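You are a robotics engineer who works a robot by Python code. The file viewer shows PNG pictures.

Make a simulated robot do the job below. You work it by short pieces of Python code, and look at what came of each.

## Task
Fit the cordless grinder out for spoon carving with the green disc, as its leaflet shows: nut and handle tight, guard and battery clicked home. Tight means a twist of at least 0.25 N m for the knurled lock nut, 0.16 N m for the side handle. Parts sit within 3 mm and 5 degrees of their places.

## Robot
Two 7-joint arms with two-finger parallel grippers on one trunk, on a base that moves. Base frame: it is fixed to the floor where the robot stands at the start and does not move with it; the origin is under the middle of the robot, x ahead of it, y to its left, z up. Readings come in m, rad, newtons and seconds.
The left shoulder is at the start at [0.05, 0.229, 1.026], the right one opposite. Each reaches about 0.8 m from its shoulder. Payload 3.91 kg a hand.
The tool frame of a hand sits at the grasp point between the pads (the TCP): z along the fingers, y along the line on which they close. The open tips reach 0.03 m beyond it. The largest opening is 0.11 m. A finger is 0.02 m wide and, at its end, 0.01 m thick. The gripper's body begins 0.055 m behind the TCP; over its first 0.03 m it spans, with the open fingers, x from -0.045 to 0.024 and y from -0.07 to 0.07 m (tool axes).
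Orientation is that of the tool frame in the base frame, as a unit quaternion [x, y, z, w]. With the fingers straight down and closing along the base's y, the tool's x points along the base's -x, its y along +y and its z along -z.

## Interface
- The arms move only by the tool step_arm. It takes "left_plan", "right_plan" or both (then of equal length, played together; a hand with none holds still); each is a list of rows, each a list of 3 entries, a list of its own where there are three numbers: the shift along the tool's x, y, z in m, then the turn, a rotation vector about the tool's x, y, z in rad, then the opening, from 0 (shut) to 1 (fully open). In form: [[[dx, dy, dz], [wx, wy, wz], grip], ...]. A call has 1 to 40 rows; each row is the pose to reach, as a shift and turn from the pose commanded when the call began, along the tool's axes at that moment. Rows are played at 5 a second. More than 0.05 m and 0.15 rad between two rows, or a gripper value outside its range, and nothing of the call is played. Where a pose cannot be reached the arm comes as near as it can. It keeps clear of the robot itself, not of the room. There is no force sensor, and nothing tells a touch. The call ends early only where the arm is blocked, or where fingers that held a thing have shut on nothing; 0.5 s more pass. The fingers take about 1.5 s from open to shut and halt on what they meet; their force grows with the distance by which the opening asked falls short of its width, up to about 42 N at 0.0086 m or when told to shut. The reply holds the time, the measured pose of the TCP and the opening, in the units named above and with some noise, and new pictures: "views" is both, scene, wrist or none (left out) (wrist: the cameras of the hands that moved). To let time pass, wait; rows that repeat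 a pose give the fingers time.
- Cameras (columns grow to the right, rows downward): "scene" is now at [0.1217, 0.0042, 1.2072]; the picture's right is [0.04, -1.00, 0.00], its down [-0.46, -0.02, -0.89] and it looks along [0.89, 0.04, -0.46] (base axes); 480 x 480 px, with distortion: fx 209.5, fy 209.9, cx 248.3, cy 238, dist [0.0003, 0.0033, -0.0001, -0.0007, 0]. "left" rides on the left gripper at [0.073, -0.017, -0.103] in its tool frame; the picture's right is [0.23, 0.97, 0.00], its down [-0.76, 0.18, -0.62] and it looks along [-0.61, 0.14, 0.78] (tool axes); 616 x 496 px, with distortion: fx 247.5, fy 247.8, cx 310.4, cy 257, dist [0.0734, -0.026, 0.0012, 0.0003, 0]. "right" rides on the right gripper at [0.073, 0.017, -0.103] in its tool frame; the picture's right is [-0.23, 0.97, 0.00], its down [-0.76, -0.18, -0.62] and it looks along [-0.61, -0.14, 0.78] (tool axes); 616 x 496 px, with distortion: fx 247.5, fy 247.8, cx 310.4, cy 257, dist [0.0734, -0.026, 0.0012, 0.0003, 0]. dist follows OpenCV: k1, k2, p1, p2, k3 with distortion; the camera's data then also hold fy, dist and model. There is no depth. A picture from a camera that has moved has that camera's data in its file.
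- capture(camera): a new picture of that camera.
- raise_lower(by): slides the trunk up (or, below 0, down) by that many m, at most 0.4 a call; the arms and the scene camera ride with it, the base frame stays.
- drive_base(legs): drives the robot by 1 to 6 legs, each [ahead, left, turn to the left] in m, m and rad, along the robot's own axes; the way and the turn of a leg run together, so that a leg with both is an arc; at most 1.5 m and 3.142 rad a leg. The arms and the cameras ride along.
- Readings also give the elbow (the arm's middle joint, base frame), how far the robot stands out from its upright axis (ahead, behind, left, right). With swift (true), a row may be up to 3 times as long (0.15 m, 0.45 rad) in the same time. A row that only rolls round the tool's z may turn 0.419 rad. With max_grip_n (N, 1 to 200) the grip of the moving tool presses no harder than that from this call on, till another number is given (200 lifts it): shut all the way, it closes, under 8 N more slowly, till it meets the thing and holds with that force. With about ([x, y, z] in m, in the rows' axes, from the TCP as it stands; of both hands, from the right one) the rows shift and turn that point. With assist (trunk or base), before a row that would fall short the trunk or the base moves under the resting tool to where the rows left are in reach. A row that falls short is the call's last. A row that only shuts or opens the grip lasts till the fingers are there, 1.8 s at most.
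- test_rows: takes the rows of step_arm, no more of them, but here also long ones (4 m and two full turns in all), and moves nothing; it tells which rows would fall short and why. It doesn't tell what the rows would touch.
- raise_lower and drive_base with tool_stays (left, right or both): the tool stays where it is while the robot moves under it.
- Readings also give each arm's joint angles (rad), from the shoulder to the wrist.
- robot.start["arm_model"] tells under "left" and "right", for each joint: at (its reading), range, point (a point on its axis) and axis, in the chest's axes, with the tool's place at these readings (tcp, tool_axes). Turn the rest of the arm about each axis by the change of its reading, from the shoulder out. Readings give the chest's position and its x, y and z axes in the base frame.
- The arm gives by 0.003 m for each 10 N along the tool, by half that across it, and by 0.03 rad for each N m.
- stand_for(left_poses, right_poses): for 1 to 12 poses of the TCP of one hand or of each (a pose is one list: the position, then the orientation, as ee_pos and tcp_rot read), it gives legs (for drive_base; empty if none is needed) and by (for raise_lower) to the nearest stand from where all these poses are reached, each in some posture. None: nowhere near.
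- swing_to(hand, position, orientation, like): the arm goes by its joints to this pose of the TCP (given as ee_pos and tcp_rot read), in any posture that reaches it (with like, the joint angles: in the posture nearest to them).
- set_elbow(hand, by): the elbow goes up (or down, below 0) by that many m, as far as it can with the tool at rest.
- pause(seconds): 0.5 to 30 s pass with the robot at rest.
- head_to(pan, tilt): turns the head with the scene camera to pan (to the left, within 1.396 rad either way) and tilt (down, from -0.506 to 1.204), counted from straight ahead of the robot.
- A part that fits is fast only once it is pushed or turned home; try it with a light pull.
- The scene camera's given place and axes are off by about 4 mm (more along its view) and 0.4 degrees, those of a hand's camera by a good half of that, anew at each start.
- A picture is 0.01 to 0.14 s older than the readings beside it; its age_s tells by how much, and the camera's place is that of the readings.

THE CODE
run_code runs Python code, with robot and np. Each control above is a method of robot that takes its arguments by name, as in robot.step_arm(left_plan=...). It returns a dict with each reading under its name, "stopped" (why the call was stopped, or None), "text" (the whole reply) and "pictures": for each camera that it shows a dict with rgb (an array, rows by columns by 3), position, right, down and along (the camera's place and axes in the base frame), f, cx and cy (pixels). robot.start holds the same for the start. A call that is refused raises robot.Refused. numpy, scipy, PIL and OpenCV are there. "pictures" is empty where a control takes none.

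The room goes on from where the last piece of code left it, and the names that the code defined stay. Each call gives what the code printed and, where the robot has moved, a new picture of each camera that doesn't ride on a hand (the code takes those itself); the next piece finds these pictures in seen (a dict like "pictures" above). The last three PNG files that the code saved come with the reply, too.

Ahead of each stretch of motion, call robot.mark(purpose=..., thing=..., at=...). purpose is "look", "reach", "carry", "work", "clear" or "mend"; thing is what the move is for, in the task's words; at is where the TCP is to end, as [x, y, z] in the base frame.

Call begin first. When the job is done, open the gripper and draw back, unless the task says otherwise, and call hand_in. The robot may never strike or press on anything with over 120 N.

Request:
begin()

```text
The code runs in /workdir/runs/start0.
clock: 0.0
left_ee_pos: [0.2818, 0.0634, 1.16]
left_tcp_rot: [0.0, 1.0, 0.0, 0.0]
left_opening: 0.1101
left_joint angles: [2.222, 0.389, -1.194, 1.707, -0.81, 2.011, -1.524]
left_elbow: [0.2788, 0.3297, 1.2081]
right_ee_pos: [0.2914, -0.1992, 1.1721]
right_tcp_rot: [-0.001, 1.0, 0.001, 0.0]
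right_opening: 0.1099
right_joint angles: [-0.124, 2.471, 0.904, 1.778, -0.515, 1.81, -2.29]
right_elbow: [0.0942, -0.4062, 1.2753]
trunk travel left (down, up): [-0.246, 0.257]
robot x, y, heading: [0.0022, -0.0031, 0.001]
stands out: [0.346, 0.295, 0.395, 0.483]
chest position: [0.0003, -0.0007, 1.0251]
chest axes: [[1.0, 0.0, 0.0], [0.0, 1.0, 0.0], [0.0, 0.0, 1.0]]
head pan, tilt: [0.045, 0.48]
at 0 s; pictures: scene
```

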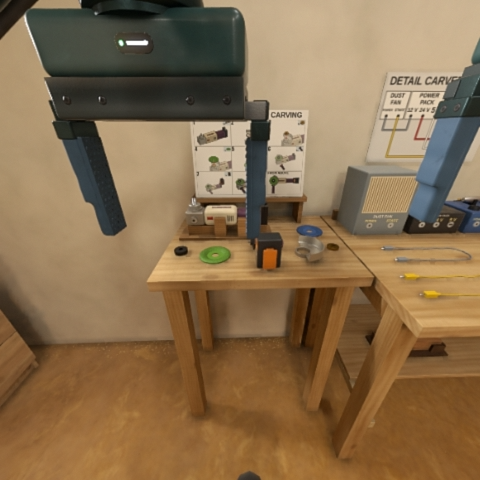

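```python
from PIL import Image
import cv2, json
print(robot.start.keys())
print(robot.start['text'])
print(json.dumps(robot.start['arm_model'], default=lambda o: o.tolist() if hasattr(o,'tolist') else str(o)))
def save(p, name, scale=1, crop=None):
    im = p['rgb'] if isinstance(p, dict) else p
    if crop is not None:
        x0,y0,x1,y1 = crop
        im = im[y0:y1, x0:x1]
    im = Image.fromarray(np.asarray(im).astype(np.uint8))
    if scale!=1:
        im = im.resize((int(im.width*scale), int(im.height*scale)), Image.LANCZOS)
    im.save(name)
r = robot.capture(camera='scene')
print(r.keys())
ps = r['pictures']['scene']
print({k:v for k,v in ps.items() if k!='rgb'})
save(ps,'a.png',5,(140,90,380,300))
pl = robot.capture(camera='left')['pictures']['left']
pr = robot.capture(camera='right')['pictures']['right']
print({k:v for k,v in pl.items() if k!='rgb'})
save(pl,'l.png',1.5); save(pr,'r.png',1.5)
```

```text
dict_keys(['stopped', 'text', 'clock', 'left_ee_pos', 'left_tcp_rot', 'left_opening', 'left_joint angles', 'left_elbow', 'right_ee_pos', 'right_tcp_rot', 'right_opening', 'right_joint angles', 'right_elbow', 'trunk travel left (down, up)', 'robot x, y, heading', 'stands out', 'chest position', 'chest axes', 'head pan, tilt', 'pictures', 'arm_model'])
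clock: 0.0
left_ee_pos: [0.2818, 0.0634, 1.16]
left_tcp_rot: [0.0, 1.0, 0.0, 0.0]
left_opening: 0.1101
left_joint angles: [2.222, 0.389, -1.194, 1.707, -0.81, 2.011, -1.524]
left_elbow: [0.2788, 0.3297, 1.2081]
right_ee_pos: [0.2914, -0.1992, 1.1721]
right_tcp_rot: [-0.001, 1.0, 0.001, 0.0]
right_opening: 0.1099
right_joint angles: [-0.124, 2.471, 0.904, 1.778, -0.515, 1.81, -2.29]
right_elbow: [0.0942, -0.4062, 1.2753]
trunk travel left (down, up): [-0.246, 0.257]
robot x, y, heading: [0.0022, -0.0031, 0.001]
stands out: [0.346, 0.295, 0.395, 0.483]
chest position: [0.0003, -0.0007, 1.0251]
chest axes: [[1.0, 0.0, 0.0], [0.0, 1.0, 0.0], [0.0, 0.0, 1.0]]
head pan, tilt: [0.045, 0.48]
{"left": {"at": [2.22198, 0.38886, -1.19415, 1.70623, -0.81036, 2.00992, -1.52385], "range": [[-1.15192, 2.96706], [-0.40143, 2.56563], [-2.56563, 2.56563], [0.03491, 2.51327], [-2.86234, 2.86234], [-2.00713, 2.00713], [-3.00197, 3.00197]], "point": [[0.05, 0.1646, 0.0], [0.05, 0.229, 0.0], [0.1184, 0.2643, 0.0522], [0.2793, 0.3293, 0.184], [0.29, 0.2477, 0.2374], [0.2813, 0.0634, 0.3242], [0.2813, 0.0633, 0.2692]], "axis": [[0.0, -1.0, 0.0], [-0.6062, 0.0, 0.7953], [-0.736, -0.3791, -0.5609], [0.6746, -0.3403, -0.655], [0.0425, 0.9038, -0.4258], [0.9989, -0.0466, 0.0007], [-0.0007, 0.0008, 1.0]], "slides": [false, false, false, false, false, false, false], "tcp": [0.2814, 0.0632, 0.1342], "tool_axes": [[-1.0, -0.0003, -0.0007], [-0.0003, 1.0, -0.0008], [0.0007, -0.0008, -1.0]]}, "right": {"at": [-0.12444, 2.47156, 0.90391, 1.77901, -0.51452, 1.80973, -2.2897], "range": [[-1.15192, 2.96706], [-0.40143, 2.56563], [-2.56563, 2.56563], [0.03491, 2.51327], [-2.86234, 2.86234], [-2.00713, 2.00713], [-3.00197, 3.00197]], "point": [[0.05, -0.1646, 0.0], [0.05, -0.229, 0.0], [0.059, -0.2868, 0.0723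], [0.0936, -0.4092, 0.2493], [0.1597, -0.3486, 0.289], [0.2902, -0.1995, 0.3375], [0.2902, -0.1994, 0.2825]], "axis": [[0.0, -1.0, 0.0], [-0.9923, 0.0, 0.1241], [0.0972, -0.621, 0.7778], [-0.732, 0.4849, 0.4786], [0.6396, 0.731, 0.2378], [-0.7527, 0.6584, 0.0007], [0.0002, 0.0012, -1.0]], "slides": [false, false, false, false, false, false, false], "tcp": [0.2903, -0.1993, 0.1475], "tool_axes": [[-1.0, -0.0003, -0.0002], [-0.0003, 1.0, 0.0012], [0.0002, 0.0012, -1.0]]}}
dict_keys(['stopped', 'text', 'taken', 'pictures'])
{'position': array([0.1217, 0.0042, 1.2072]), 'right': array([ 0.0448, -0.999 ,  0.    ]), 'down': array([-0.4619, -0.0207, -0.8867]), 'along': array([ 0.8858,  0.0397, -0.4624]), 'f': 209.5, 'cx': 248.3, 'cy': 238.0, 'fy': 209.9, 'dist': array([ 0.0003,  0.0033, -0.0001, -0.0007,  0.    ]), 'model': 'radial', 'age_s': 0.023}
{'position': array([0.2087, 0.0467, 1.261 ]), 'right': array([-0.2277,  0.9738, -0.0011]), 'down': array([0.7613, 0.1788, 0.6232]), 'along': array([ 0.607 ,  0.1411, -0.782 ]), 'f': 247.5, 'cx': 310.4, 'cy': 257.0, 'fy': 247.8, 'dist': array([ 0.0734, -0.026 ,  0.0012,  0.0003,  0.    ]), 'model': 'radial', 'age_s': 0.045}
at 0 s; pictures: a.png, l.png, r.png
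```

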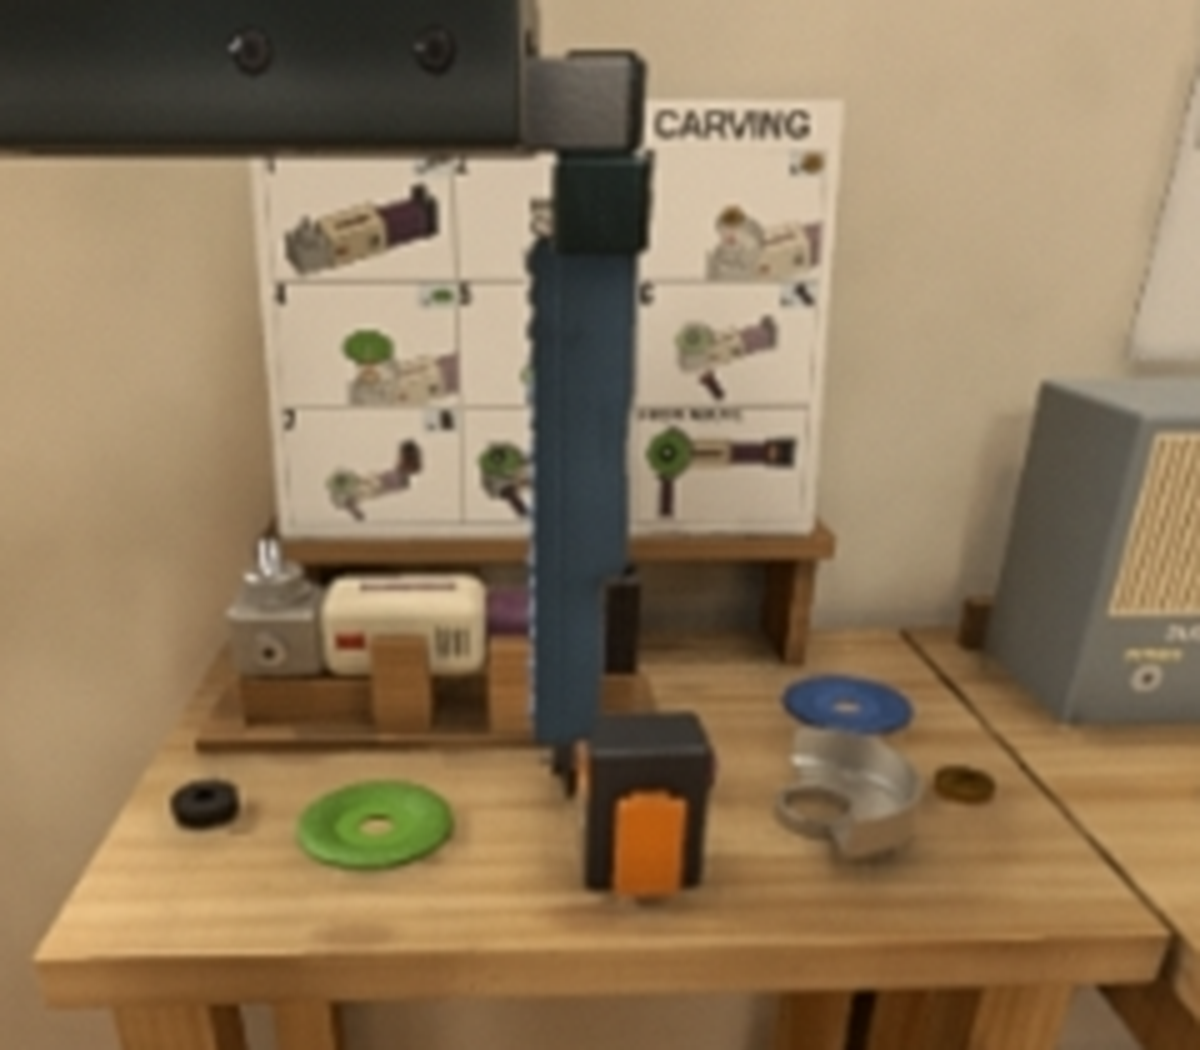

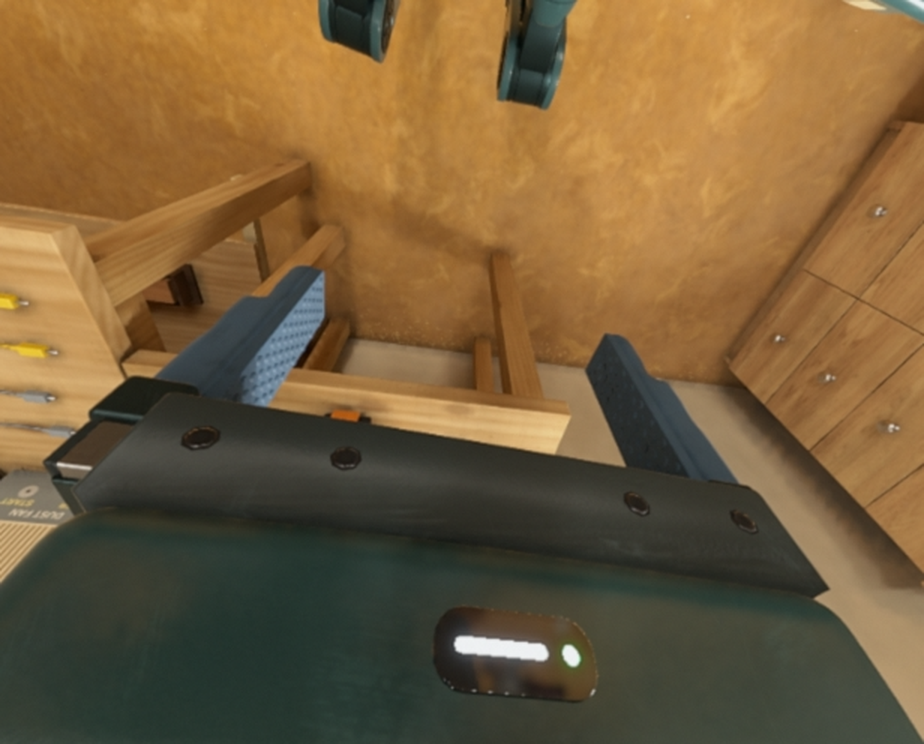

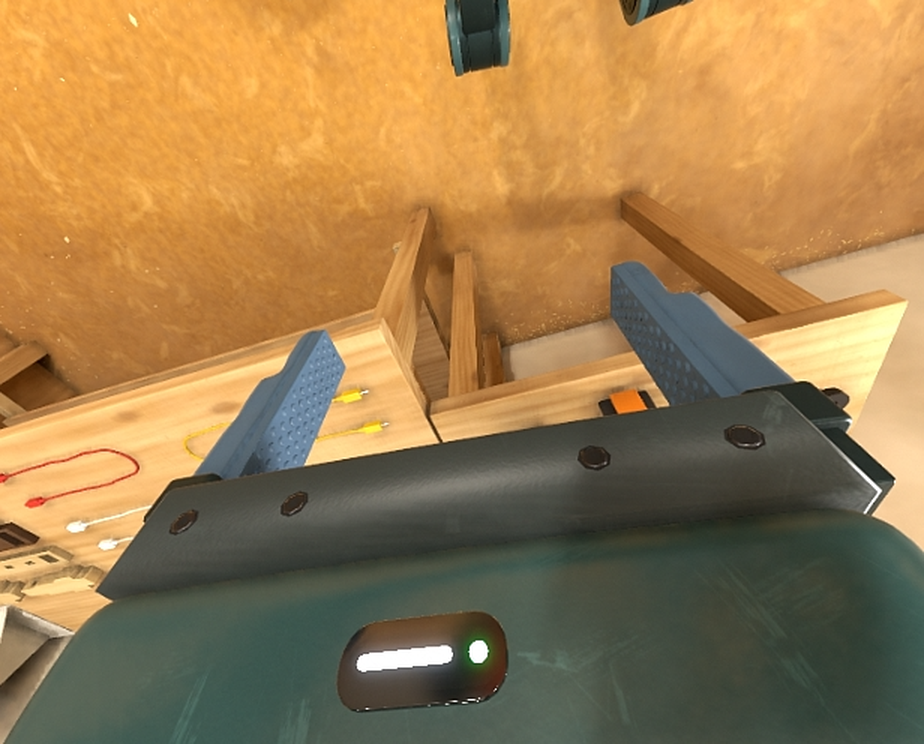

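```python
from scipy.spatial.transform import Rotation as Rot, Slerp
np.set_printoptions(precision=4, suppress=True, linewidth=160)
def Kof(p): return np.array([[p['f'],0,p['cx']],[0,p.get('fy',p['f']),p['cy']],[0,0,1.]])
def Rof(p):
    M=np.array([p['right'],p['down'],p['along']],float).T
    u,s,vt=np.linalg.svd(M); return u@vt
def ray(p,u,v):
    xy=cv2.undistortPointsIter(np.array([[[u,v]]],float),Kof(p),np.array(p['dist'],float),None,None,(cv2.TERM_CRITERIA_COUNT|cv2.TERM_CRITERIA_EPS,50,1e-9))[0,0]
    d=Rof(p)@np.array([xy[0],xy[1],1.]); return np.array(p['position'],float), d/np.linalg.norm(d)
def proj(p,P):
    P=np.atleast_2d(np.array(P,float)); Q=(P-np.array(p['position']))@Rof(p)
    uv,_=cv2.projectPoints(Q,np.zeros(3),np.zeros(3),Kof(p),np.array(p['dist'],float)); return uv[:,0]
def onplane(p,u,v,val,ax=2):
    o,d=ray(p,u,v); return o+d*(val-o[ax])/d[ax]
def tri(obs):
    A=np.zeros((3,3));b=np.zeros(3)
    for p,u,v in obs:
        o,d=ray(p,u,v);M=np.eye(3)-np.outer(d,d);A+=M;b+=M@o
    X=np.linalg.solve(A,b)
    return X,[np.round(proj(p,X)[0]-[u,v],1) for p,u,v in obs]
print(tri([(ps,140+35/5,90+960/5),(pl,568/1.5,413/1.5),(pr,906/1.5,300/1.5)]))
print(tri([(ps,140+1168/5,90+935/5),(pl,125/1.5,360/1.5),(pr,430/1.5,414/1.5)]))
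print(tri([(ps,419,325),(pl,52/1.5,231/1.5),(pr,378/1.5,321/1.5)]))
for uv in [(197,415),(313,409),(345,457),(207,349),(120,343),(36,365),(280,337)]:
    print(uv,onplane(ps,*uv,0))
save(ps,'a.png',2.5)
```

```text
(array([0.5408, 0.2831, 0.8511]), [array([1.7, 0.7]), array([ 1.2, -0.5]), array([2. , 1.3])])
(array([ 0.5982, -0.3258,  0.8412]), [array([1.8, 1.4]), array([0.4, 1.3]), array([1.3, 0.4])])
(array([ 0.4275, -0.3387,  0.8491]), [array([6. , 4.2]), array([0.4, 0.1]), array([4.5, 3.6])])
(197, 415) [0.6075 0.2697 0.    ]
(313, 409) [ 0.656  -0.2872  0.    ]
(345, 457) [ 0.4943 -0.3812  0.    ]
(207, 349) [0.9423 0.2964 0.    ]
(120, 343) [0.9592 0.8571 0.    ]
(36, 365) [0.8055 1.255  0.    ]
(280, 337) [ 1.0466 -0.1622  0.    ]
at 0 s; pictures: a.png
```

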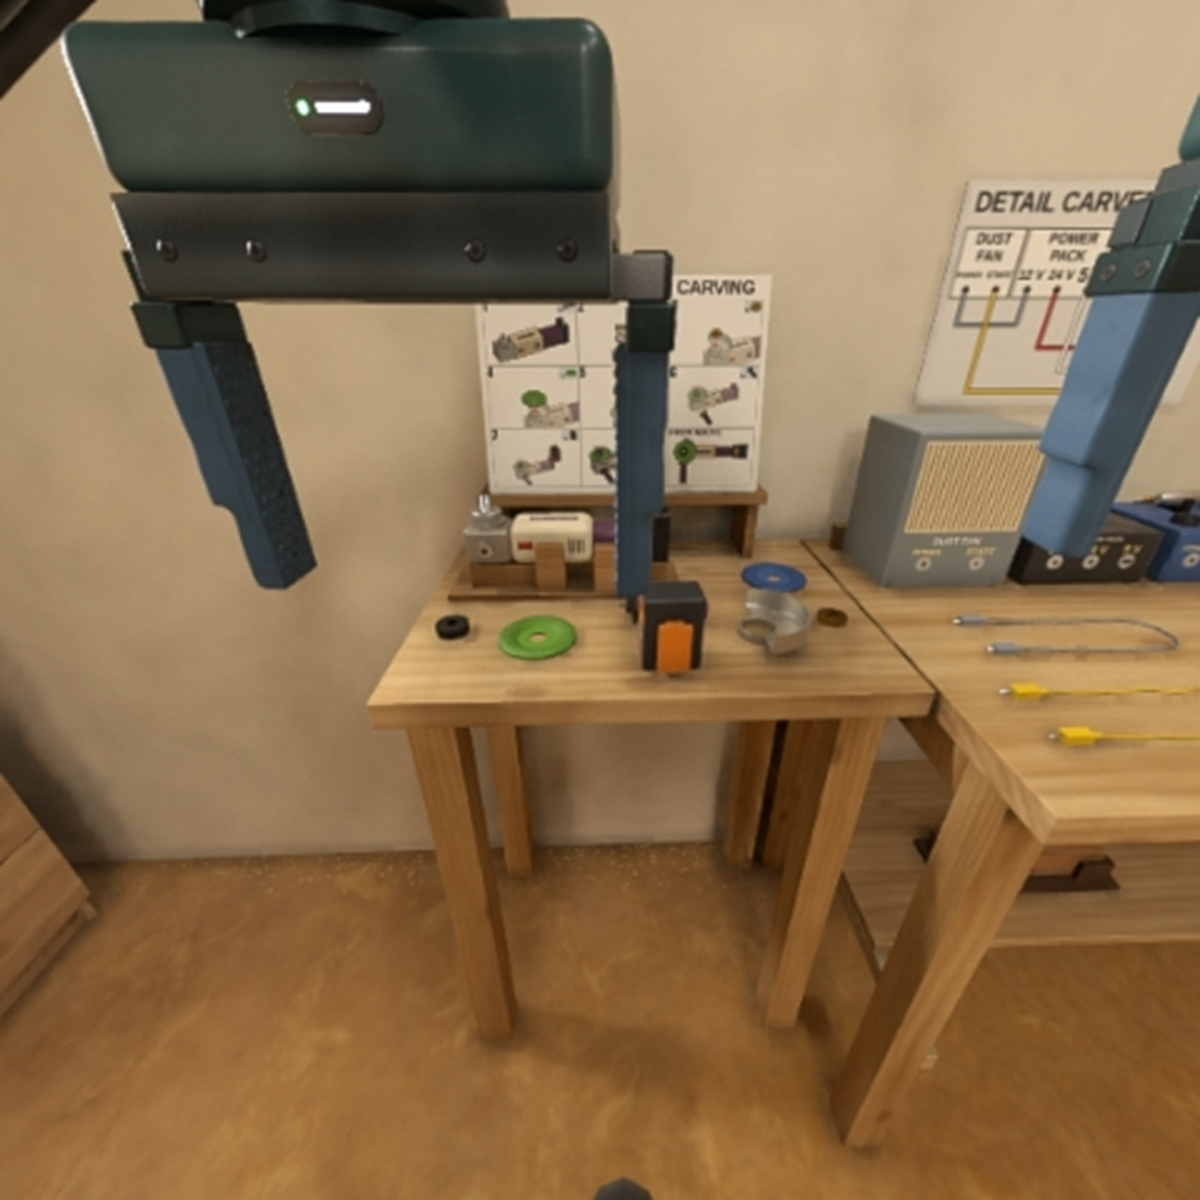

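```python
def c5(x,y): return (140+x/5-0.4,90+y/5-0.4)
for n,(x,y,z) in dict(FL=(35,960,.85),FR=(1168,935,.85),BR=(903,630,.85),nut=(205,797,.865),green=(377,824,.853),blue=(847,706,.853),flange=(963,780,.858),guardhole=(815,802,.86),batt=(645,895,.85),cradleFL=(197,748,.85),cradleFR=(655,740,.85),shelfleg=(795,663,.85),handle=(570,790,.85)).items():
    print(n,onplane(ps,*c5(x,y),z))
print('spindle',onplane(ps,*c5(268,542),0.82,0))
print('leaf',onplane(ps,*c5(280,535),0.98,0),onplane(ps,*c5(842,100),1.0,0))
print(onplane(ps,419,325,.85))
save(ps,'a.png',12,(225,195,345,280))
```

```text
FL [0.5462 0.2914 0.85  ]
FR [ 0.5943 -0.3156  0.85  ]
BR [ 1.045  -0.2883  0.85  ]
nut [0.6914 0.2471 0.865 ]
green [0.6831 0.1353 0.853 ]
blue [ 0.8717 -0.2001  0.853 ]
flange [ 0.7481 -0.251   0.858 ]
guardhole [ 0.7111 -0.145   0.86  ]
batt [ 0.6184 -0.0321  0.85  ]
cradleFL [0.7852 0.2868 0.85  ]
cradleFR [ 0.8129 -0.0474  0.85  ]
shelfleg [ 0.9626 -0.1752  0.85  ]
handle [0.7366 0.0138 0.85  ]
spindle [0.82   0.2265 0.9942]
leaf [0.98   0.2663 0.9516] [ 1.     -0.1687  1.2665]
[ 0.4365 -0.3327  0.85  ]
at 0 s; pictures: a.png
```

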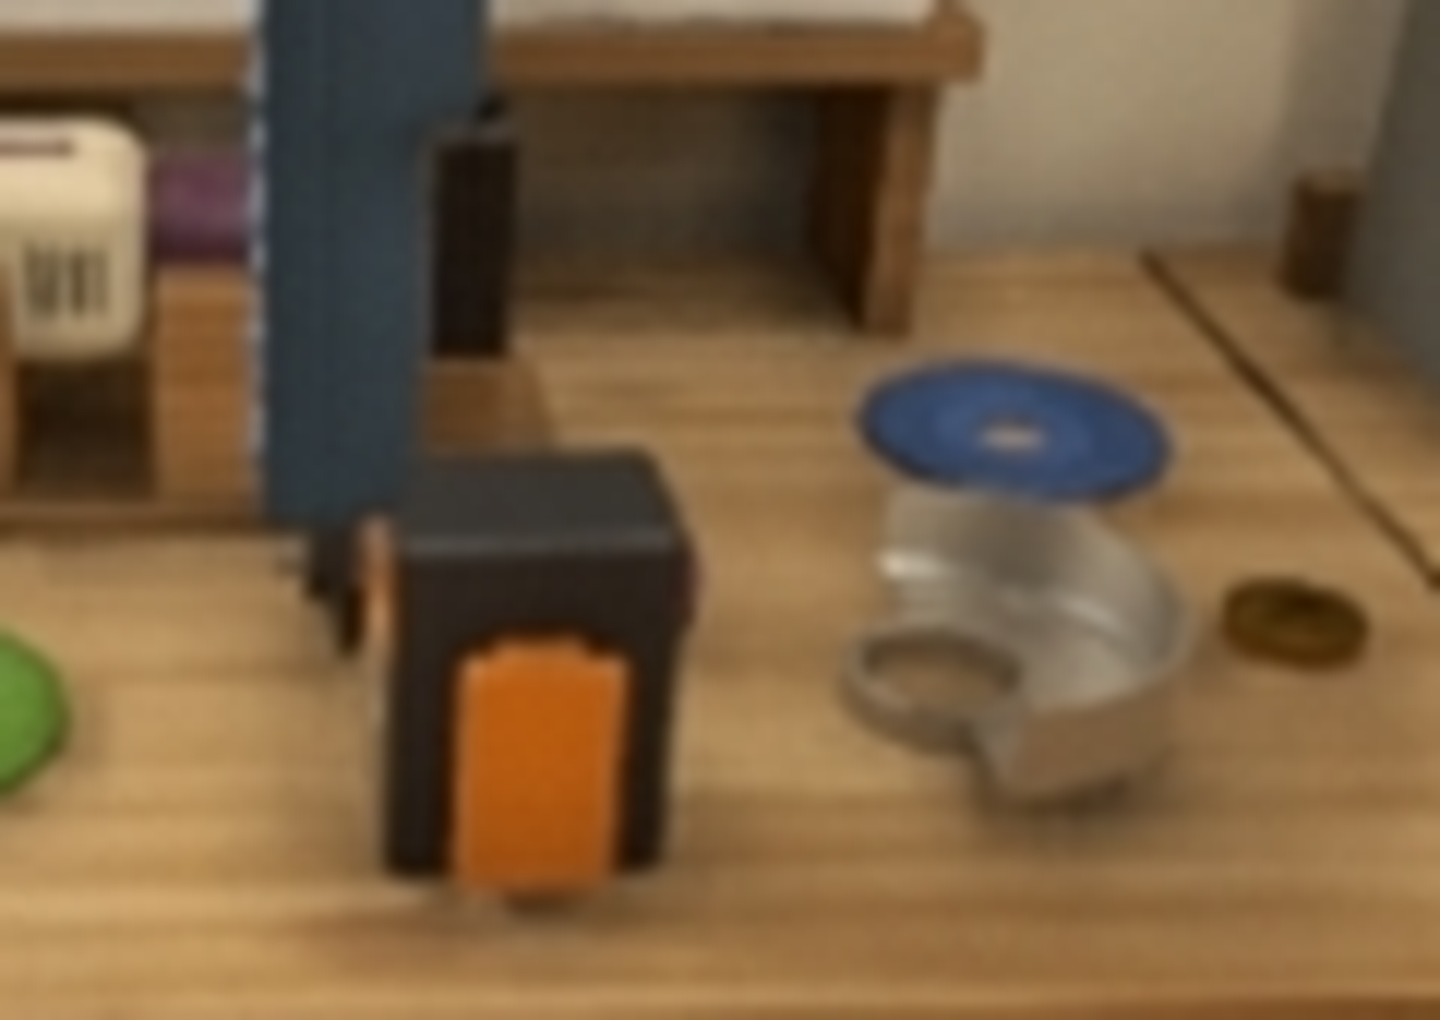

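```python
print(tri([(pl,528/1.5,104/1.5),(pr,650/1.5,15/1.5)]))
print(tri([(pl,355/1.5,50/1.5),(pr,481/1.5,70/1.5)]))
AM=robot.start['arm_model']
def fk_chest(h,q,full=False):
    m=AM[h]; R=np.eye(3); t=np.zeros(3); pts=[]
    for i in range(7):
        a=np.array(m['axis'][i]);a=a/np.linalg.norm(a);p=np.array(m['point'][i])
        pts.append(R@p+t)
        Ri=Rot.from_rotvec(a*(q[i]-m['at'][i])).as_matrix()
        t=t+R@(p-Ri@p); R=R@Ri
    P=R@np.array(m['tcp'])+t; Rt=R@np.array(m['tool_axes']).T
    return (P,Rt,pts) if full else (P,Rt)
for h in ('left','right'):
    P,Rt,pts=fk_chest(h,np.zeros(7),True); print(h,P,Rt,np.array(pts),sep='\n')
def Rdown(yaw=0.,):
    return Rot.from_euler('z',yaw).as_matrix()@np.diag([-1.,1,-1])
def pose7(p,R): return list(map(float,p))+list(map(float,Rot.from_matrix(R).as_quat()))
r=robot.stand_for(left_poses=[pose7([0.83,0.23,0.99],Rdown()),pose7([0.69,0.25,0.88],Rdown()),pose7([0.68,0.135,0.88],Rdown())],
                  right_poses=[pose7([0.83,0.23,1.05],Rdown()),pose7([0.75,-0.25,0.88],Rdown()),pose7([0.64,-0.03,0.92],Rdown())])
print(r['text'])
```

```text
(array([0.2122, 0.1828, 0.2547]), [array([ 0.4, -2. ]), array([0. , 2.4])])
(array([ 0.2129, -0.1507,  0.3709]), [array([-0. , -1.8]), array([0.3, 1.6])])
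left
[ 0.05    0.2291 -0.7999]
[[-1. -0.  0.]
 [-0.  1. -0.]
 [-0. -0. -1.]]
[[ 0.05    0.1646  0.    ]
 [ 0.05    0.229   0.    ]
 [ 0.0501  0.229  -0.093 ]
 [ 0.0701  0.229  -0.31  ]
 [ 0.0501  0.229  -0.406 ]
 [ 0.0501  0.229  -0.6099]
 [ 0.05    0.229  -0.6649]]
right
[ 0.0502 -0.2291 -0.8001]
[[-1.     -0.0001  0.0002]
 [-0.0001  1.     -0.0001]
 [-0.0002 -0.0001 -1.    ]]
[[ 0.05   -0.1646  0.    ]
 [ 0.05   -0.229   0.    ]
 [ 0.05   -0.2289 -0.093 ]
 [ 0.07   -0.229  -0.31  ]
 [ 0.0501 -0.229  -0.4061]
 [ 0.0501 -0.229  -0.6101]
 [ 0.0501 -0.229  -0.6651]]
legs: [[0.375, 0.0, 0.0], [0.0, 0.0, 0.262]]
by: 0.2
at 0 s; pictures: scene
```

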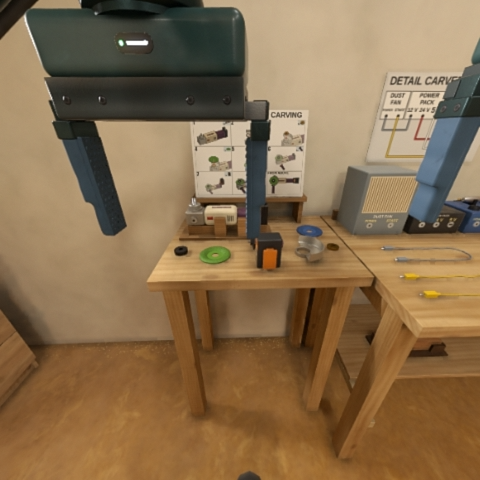

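```python
robot.mark(purpose="reach", thing="cordless grinder on its bench", at=[0.6,-0.02,1.35])
r=robot.raise_lower(by=0.18); print(r['stopped'])
r=robot.drive_base(legs=[[0.304,0.135,0.08]]); print(r['text'])
last=r
pl=robot.capture(camera='left')['pictures']['left']; pr=robot.capture(camera='right')['pictures']['right']
save(pl['rgb'][::-1,::-1],'l.png',2); save(pr['rgb'][::-1,::-1],'r.png',2)
```

```text
None
clock: 5.2
left_ee_pos: [0.5687, 0.2313, 1.3395]
left_tcp_rot: [-0.039, 0.999, -0.001, 0.0]
left_opening: 0.1101
left_joint angles: [2.224, 0.389, -1.196, 1.705, -0.81, 2.009, -1.525]
left_elbow: [0.5464, 0.4937, 1.389]
right_ee_pos: [0.5975, -0.0317, 1.3544]
right_tcp_rot: [-0.038, 0.999, 0.001, 0.0]
right_opening: 0.1099
right_joint angles: [-0.124, 2.473, 0.904, 1.778, -0.513, 1.81, -2.29]
right_elbow: [0.4183, -0.2547, 1.4572]
trunk travel left (down, up): [-0.425, 0.078]
robot x, y, heading: [0.2903, 0.15, 0.075]
stands out: [0.346, 0.295, 0.395, 0.482]
chest position: [0.2927, 0.1459, 1.2061]
chest axes: [[0.997, 0.0772, -0.0003], [-0.0772, 0.997, -0.0003], [0.0002, 0.0003, 1.0]]
head pan, tilt: [0.045, 0.48]
at 5 s; pictures: scene, l.png, r.png
```

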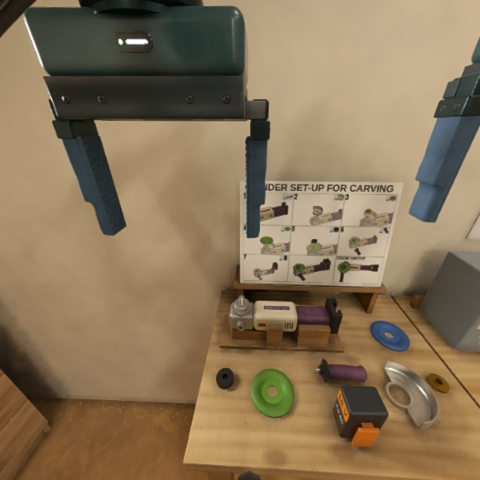

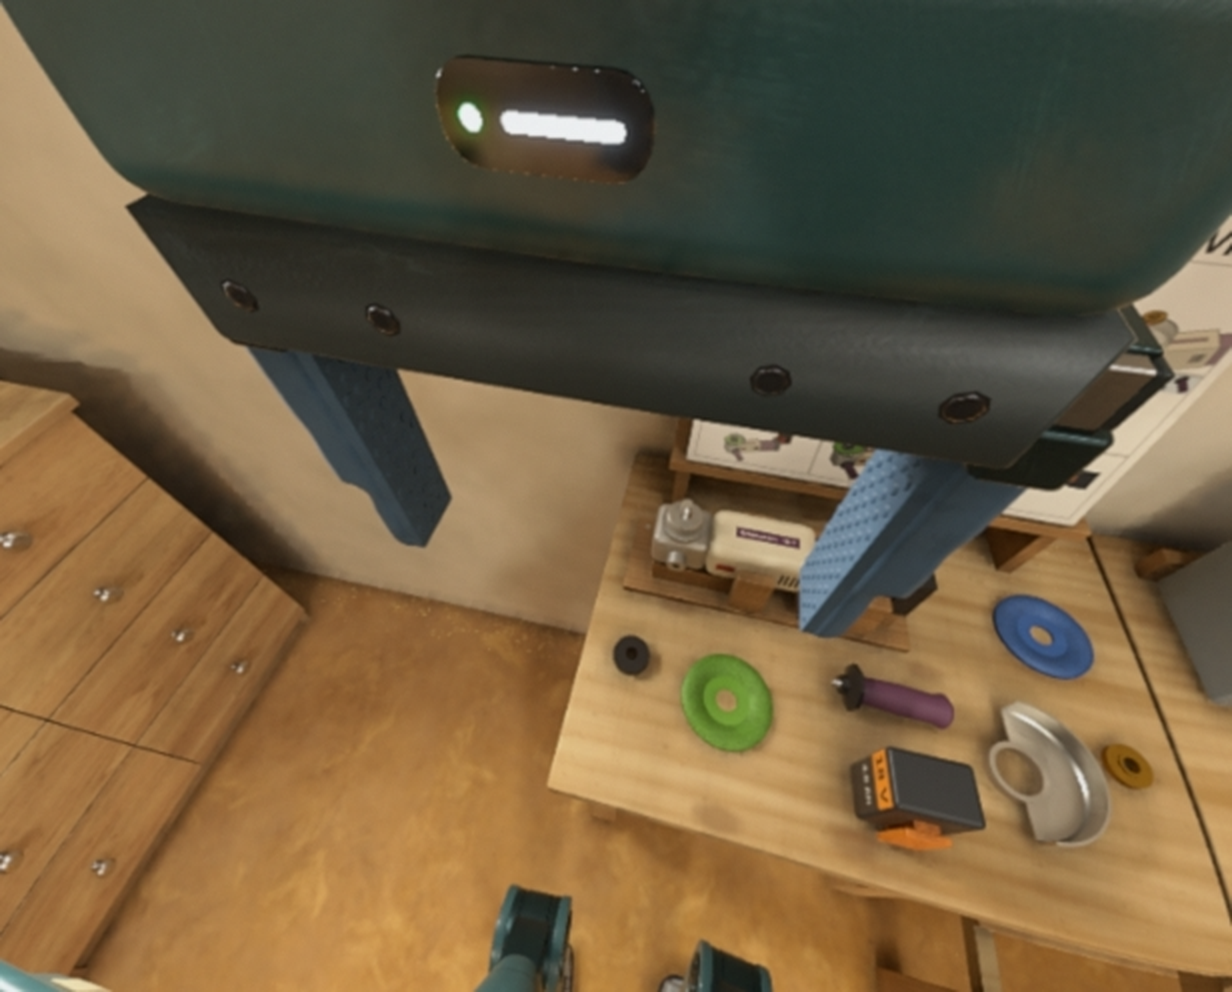

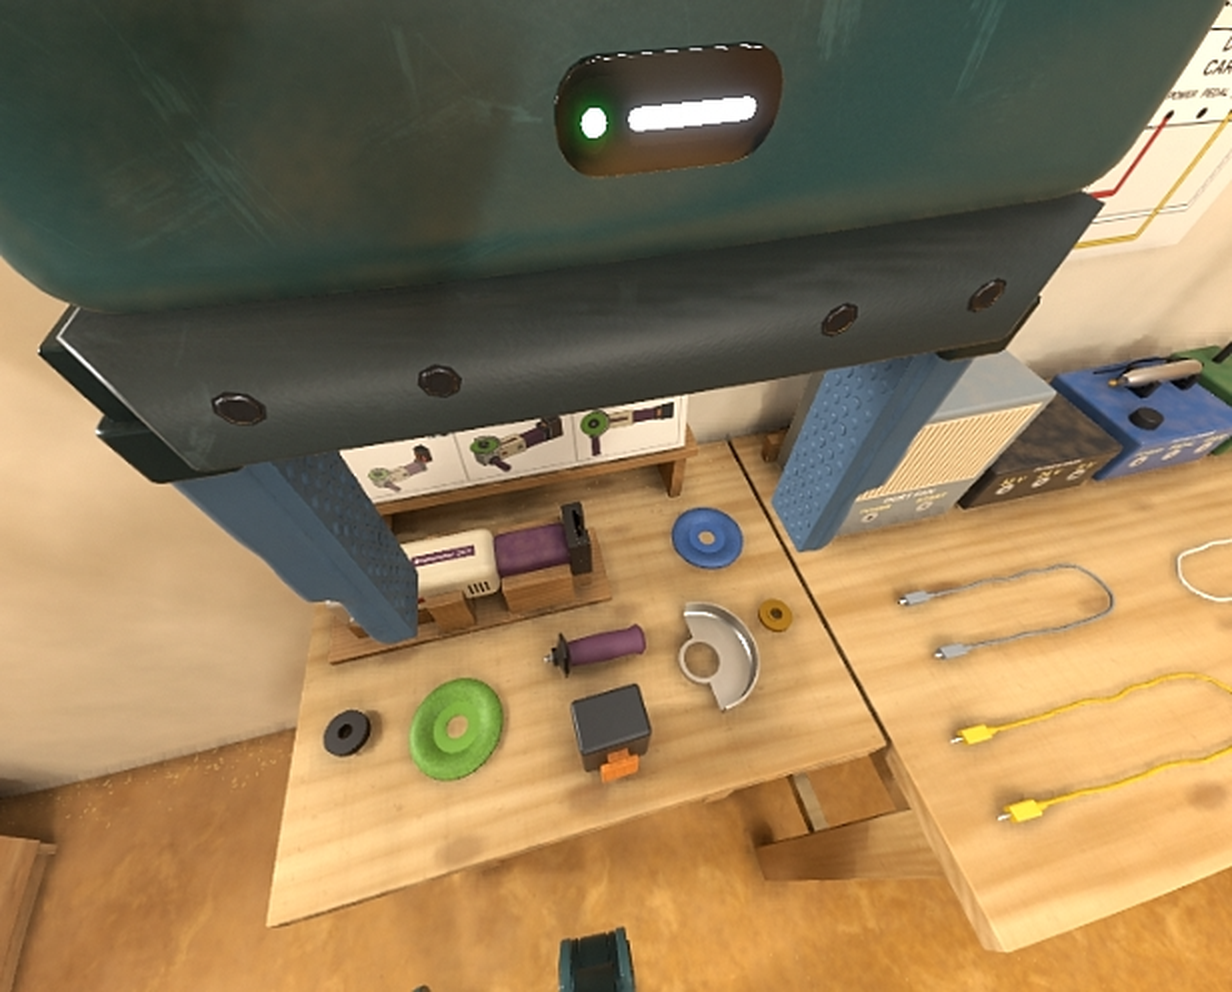

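```python
PICS={}
def cap(cam,name=None,n=4):
    L=[robot.capture(camera=cam)['pictures'][cam] for _ in range(n)]
    p=dict(L[-1]); p['rgb']=np.mean([x['rgb'].astype(float) for x in L],0).round().astype(np.uint8)
    for k in ('position','right','down','along'): p[k]=np.mean([x[k] for x in L],0)
    p['cam']=cam
    if cam!='scene':  # turn by 180 deg so that it looks natural
        H,W=p['rgb'].shape[:2]
        p['rgb']=p['rgb'][::-1,::-1].copy(); p['right']=-p['right']; p['down']=-p['down']
        p['cx']=W-1-p['cx']; p['cy']=H-1-p['cy']; d=np.array(p['dist'],float).copy(); d[2:4]*=-1; p['dist']=d
    p['sd']=np.std([x['position'] for x in L],0)
    if name: PICS[name]=p
    return p
from PIL import ImageDraw
def zoom(p,name,box,s=6,pts=None,lines=None,step=10,gamma=1.0,grid=True):
    x0,y0,x1,y1=[int(v) for v in box]
    H,W=p['rgb'].shape[:2]; x0=max(x0,0);y0=max(y0,0);x1=min(x1,W);y1=min(y1,H)
    a=p['rgb'][y0:y1,x0:x1]
    if gamma!=1: a=(255*(a/255.)**gamma).astype(np.uint8)
    im=Image.fromarray(a).resize((int((x1-x0)*s),int((y1-y0)*s)),Image.BICUBIC)
    d=ImageDraw.Draw(im)
    f=lambda u,v:((u-x0+.5)*s,(v-y0+.5)*s)
    if grid:
        for u in range((x0//step+1)*step,x1,step):
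            X=f(u,0)[0]; d.line([(X,0),(X,8)],fill=(255,255,0)); d.text((X-8,9),str(u),fill=(255,255,0))
        for v in range((y0//step+1)*step,y1,step):
            Y=f(0,v)[1]; d.line([(0,Y),(8,Y)],fill=(255,255,0)); d.text((10,Y-5),str(v),fill=(255,255,0))
    cols=[(255,0,0),(0,255,255),(255,0,255),(0,255,0),(255,255,0),(0,80,255)]
    if pts is not None:
        for u,v in proj(p,pts):
            X,Y=f(u,v); d.ellipse([X-2,Y-2,X+2,Y+2],outline=(255,0,0))
    if lines is not None:
        for i,L in enumerate(lines):
            d.line([f(u,v) for u,v in proj(p,L)],fill=cols[i%6],width=1)
    if name: im.save(name)
    return im
PICS['s0']=ps
s1=cap('scene','s1',8); l1=cap('left','l1'); r1=cap('right','r1')
print(s1['sd'],l1['sd'])
zoom(s1,'a.png',(230,175,410,295),8,grid=False)
zoom(r1,'b.png',(250,240,410,400),7)
zoom(l1,'c.png',(300,230,430,390),7)
```

```text
[0. 0. 0.] [0. 0. 0.]
at 5 s; pictures: a.png, b.png, c.png
```

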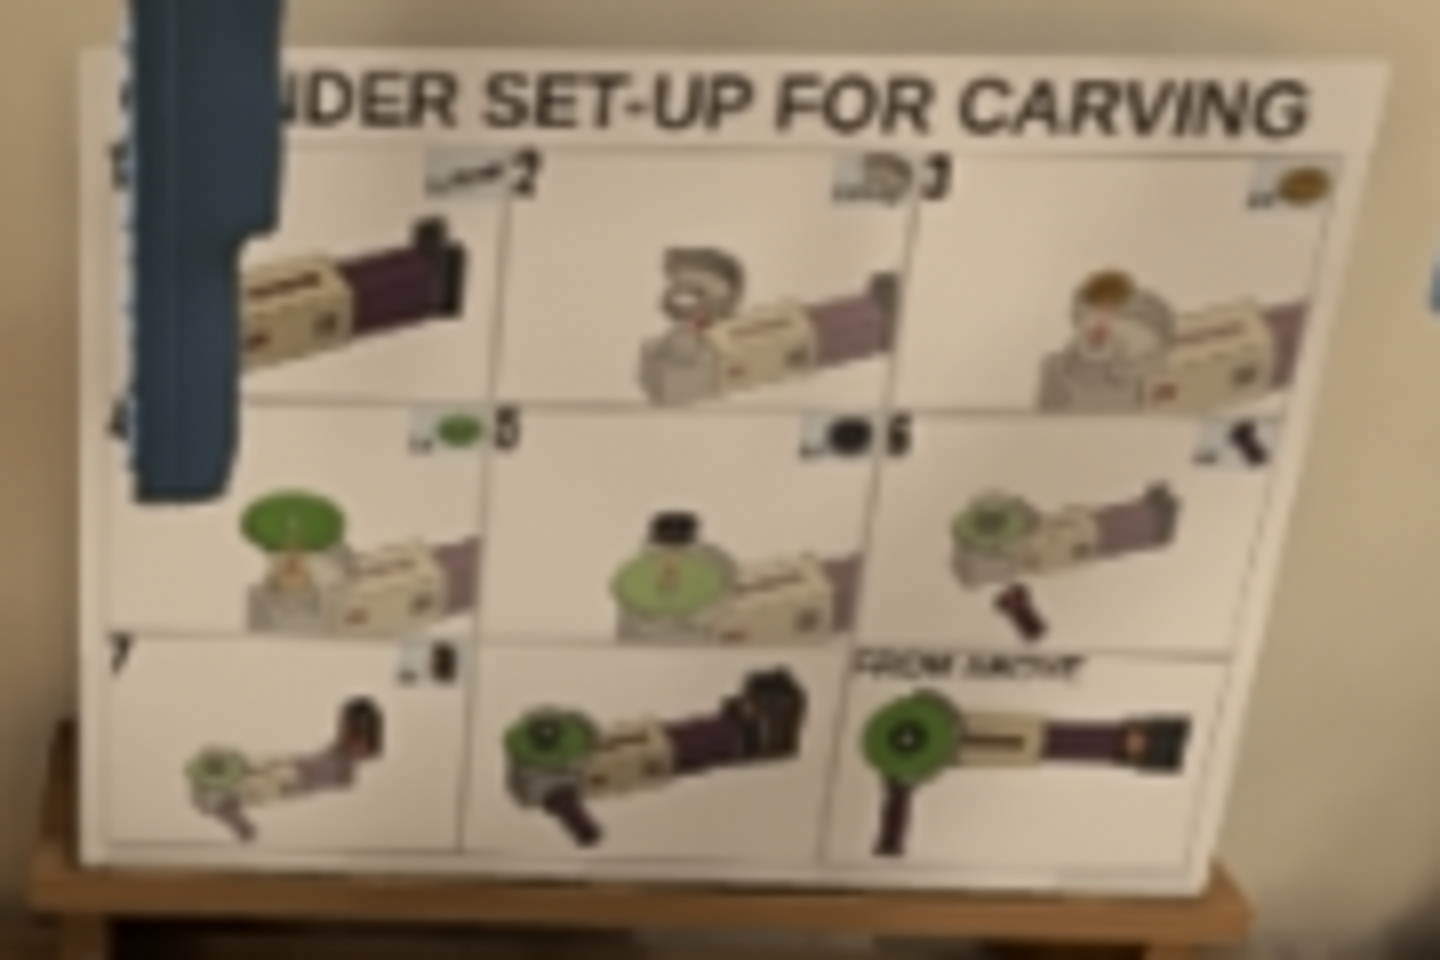

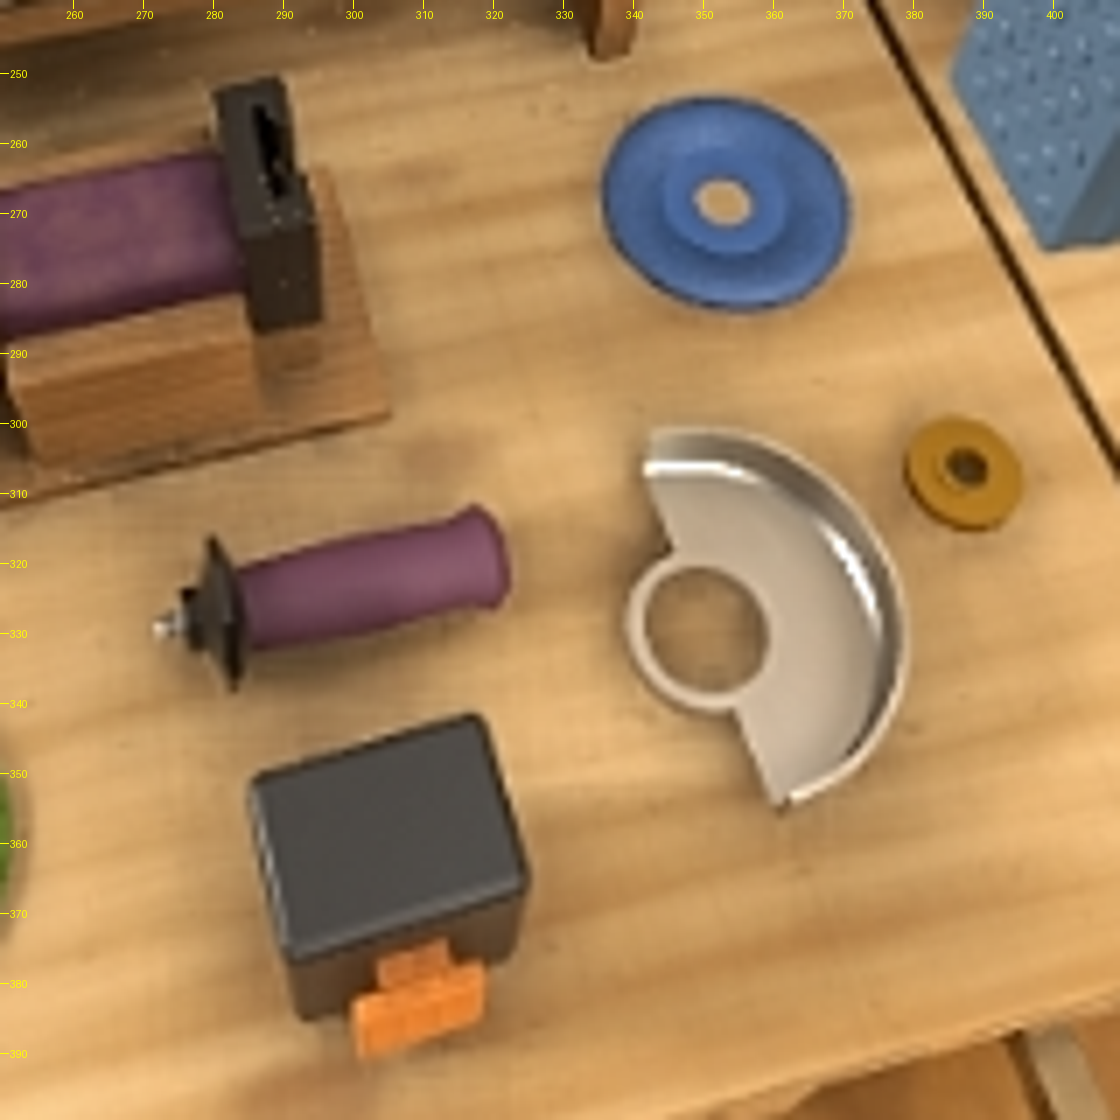

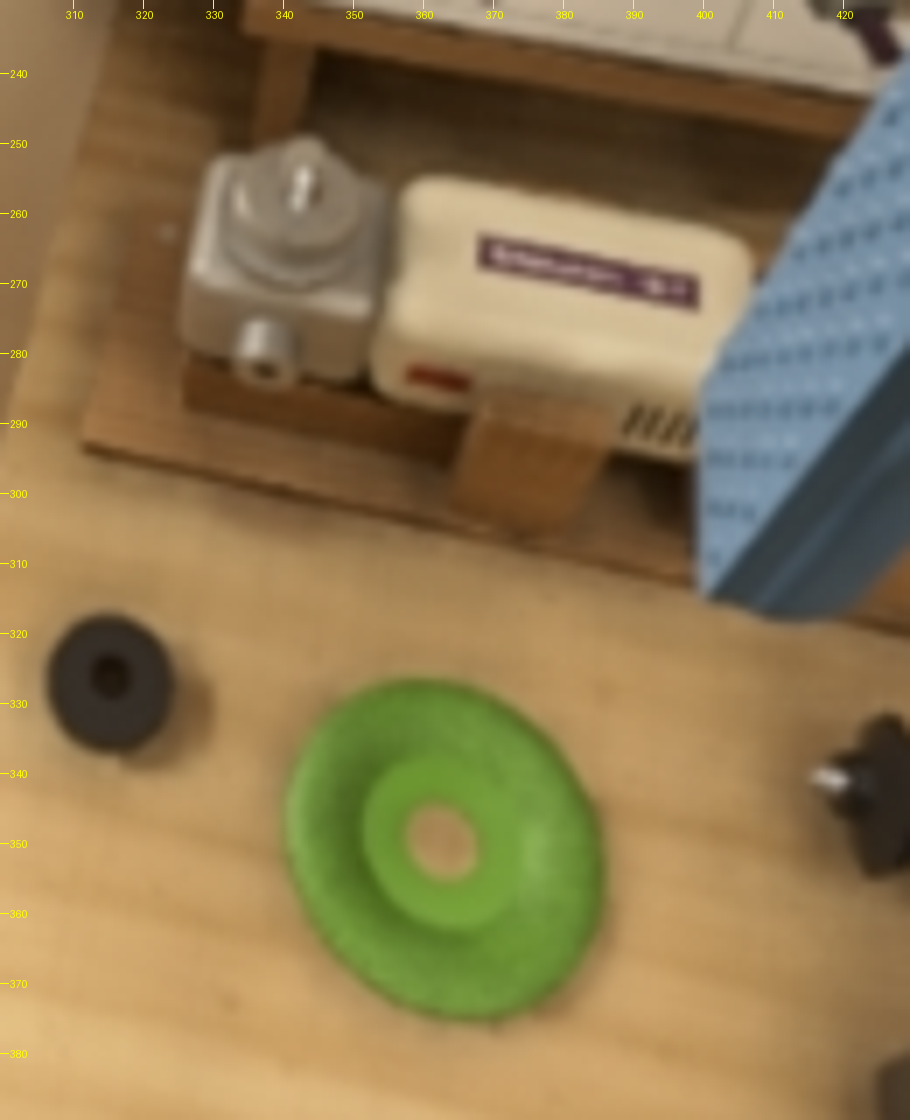

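```python
s0=ps
LTR=tri([(s0,308.0,109.6),(s1,403.3,182.3)]);print('TR',LTR)
LBR=tri([(s0,302.6,195.6),(s1,380.4,286.1),(r1,342.3,222.5),(l1,537.5,262.8)]);print('BR',LBR)
LBL=tri([(s0,195.6,196.6),(s1,239.8,282.3),(l1,343,229)]);print('BL',LBL)
print('green',tri([(s0,*c5(377,824)),(s1,272.8,392),(l1,362.5,350),(r1,228.3,363)]))
print('blue',tri([(s0,*c5(847,706)),(s1,389.5,335.5),(l1,520.5,317.8),(r1,352.8,268.3)]))
print('nut',tri([(s0,*c5(205,791)),(l1,315.3,326),(r1,172.4,365.3)]))
print('flange',tri([(s0,*c5(963,773)),(l1,565.5,382.3),(r1,387.6,306.2)]))
print('guard',tri([(s0,*c5(815,802)),(l1,509.5,385.3),(r1,350.3,328.8)]))
print('spindle',tri([(s0,*c5(268,542)),(l1,342.8,253),(s1,241,296)]))
print('FL',tri([(s0,*c5(35,960)),(l1,274.3,394),(r1,133.3,462.8),(s1,183.5,463)]))
zoom(s1,'a.png',(205,280,465,460),5.5)
```

```text
TR (array([ 0.9962, -0.1676,  1.2657]), [array([-0.1,  0.2]), array([ 0.2, -0.2])])
BR (array([ 0.9427, -0.1779,  0.9722]), [array([1. , 0.1]), array([2.4, 0.5]), array([-2.9, -0.3]), array([-1.3, -0.4])])
BL (array([0.9079, 0.2426, 0.9741]), [array([ 0.4, -0.3]), array([0.9, 0.1]), array([-1.8,  0.1])])
green (array([0.681 , 0.1315, 0.8525]), [array([1.1, 0.5]), array([1.5, 0.5]), array([-0.1,  0.8]), array([-3.5, -0.9])])
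blue (array([ 0.8712, -0.2047,  0.8527]), [array([1.2, 0.1]), array([1.8, 0.2]), array([-0.6, -0.2]), array([-2.8, -0.2])])
nut (array([0.6926, 0.2426, 0.867 ]), [array([1.4, 0.5]), array([0.3, 1.5]), array([-3.3, -1. ])])
flange (array([ 0.7456, -0.2553,  0.865 ]), [array([ 1.9, -0. ]), array([1.3, 0.6]), array([-3.3, -0.2])])
guard (array([ 0.7058, -0.1504,  0.8635]), [array([ 2.1, -0.1]), array([0.4, 0.6]), array([-3.2, -0.2])])
spindle (array([0.8246, 0.2264, 0.9946]), [array([ 0.4, -0.5]), array([-1.5, -0.9]), array([0.8, 1.2])])
FL (array([0.5471, 0.2887, 0.8484]), [array([1.3, 0.3]), array([-1. ,  0.5]), array([-3.8, -1. ]), array([2.1, 2. ])])
at 5 s; pictures: a.png
```

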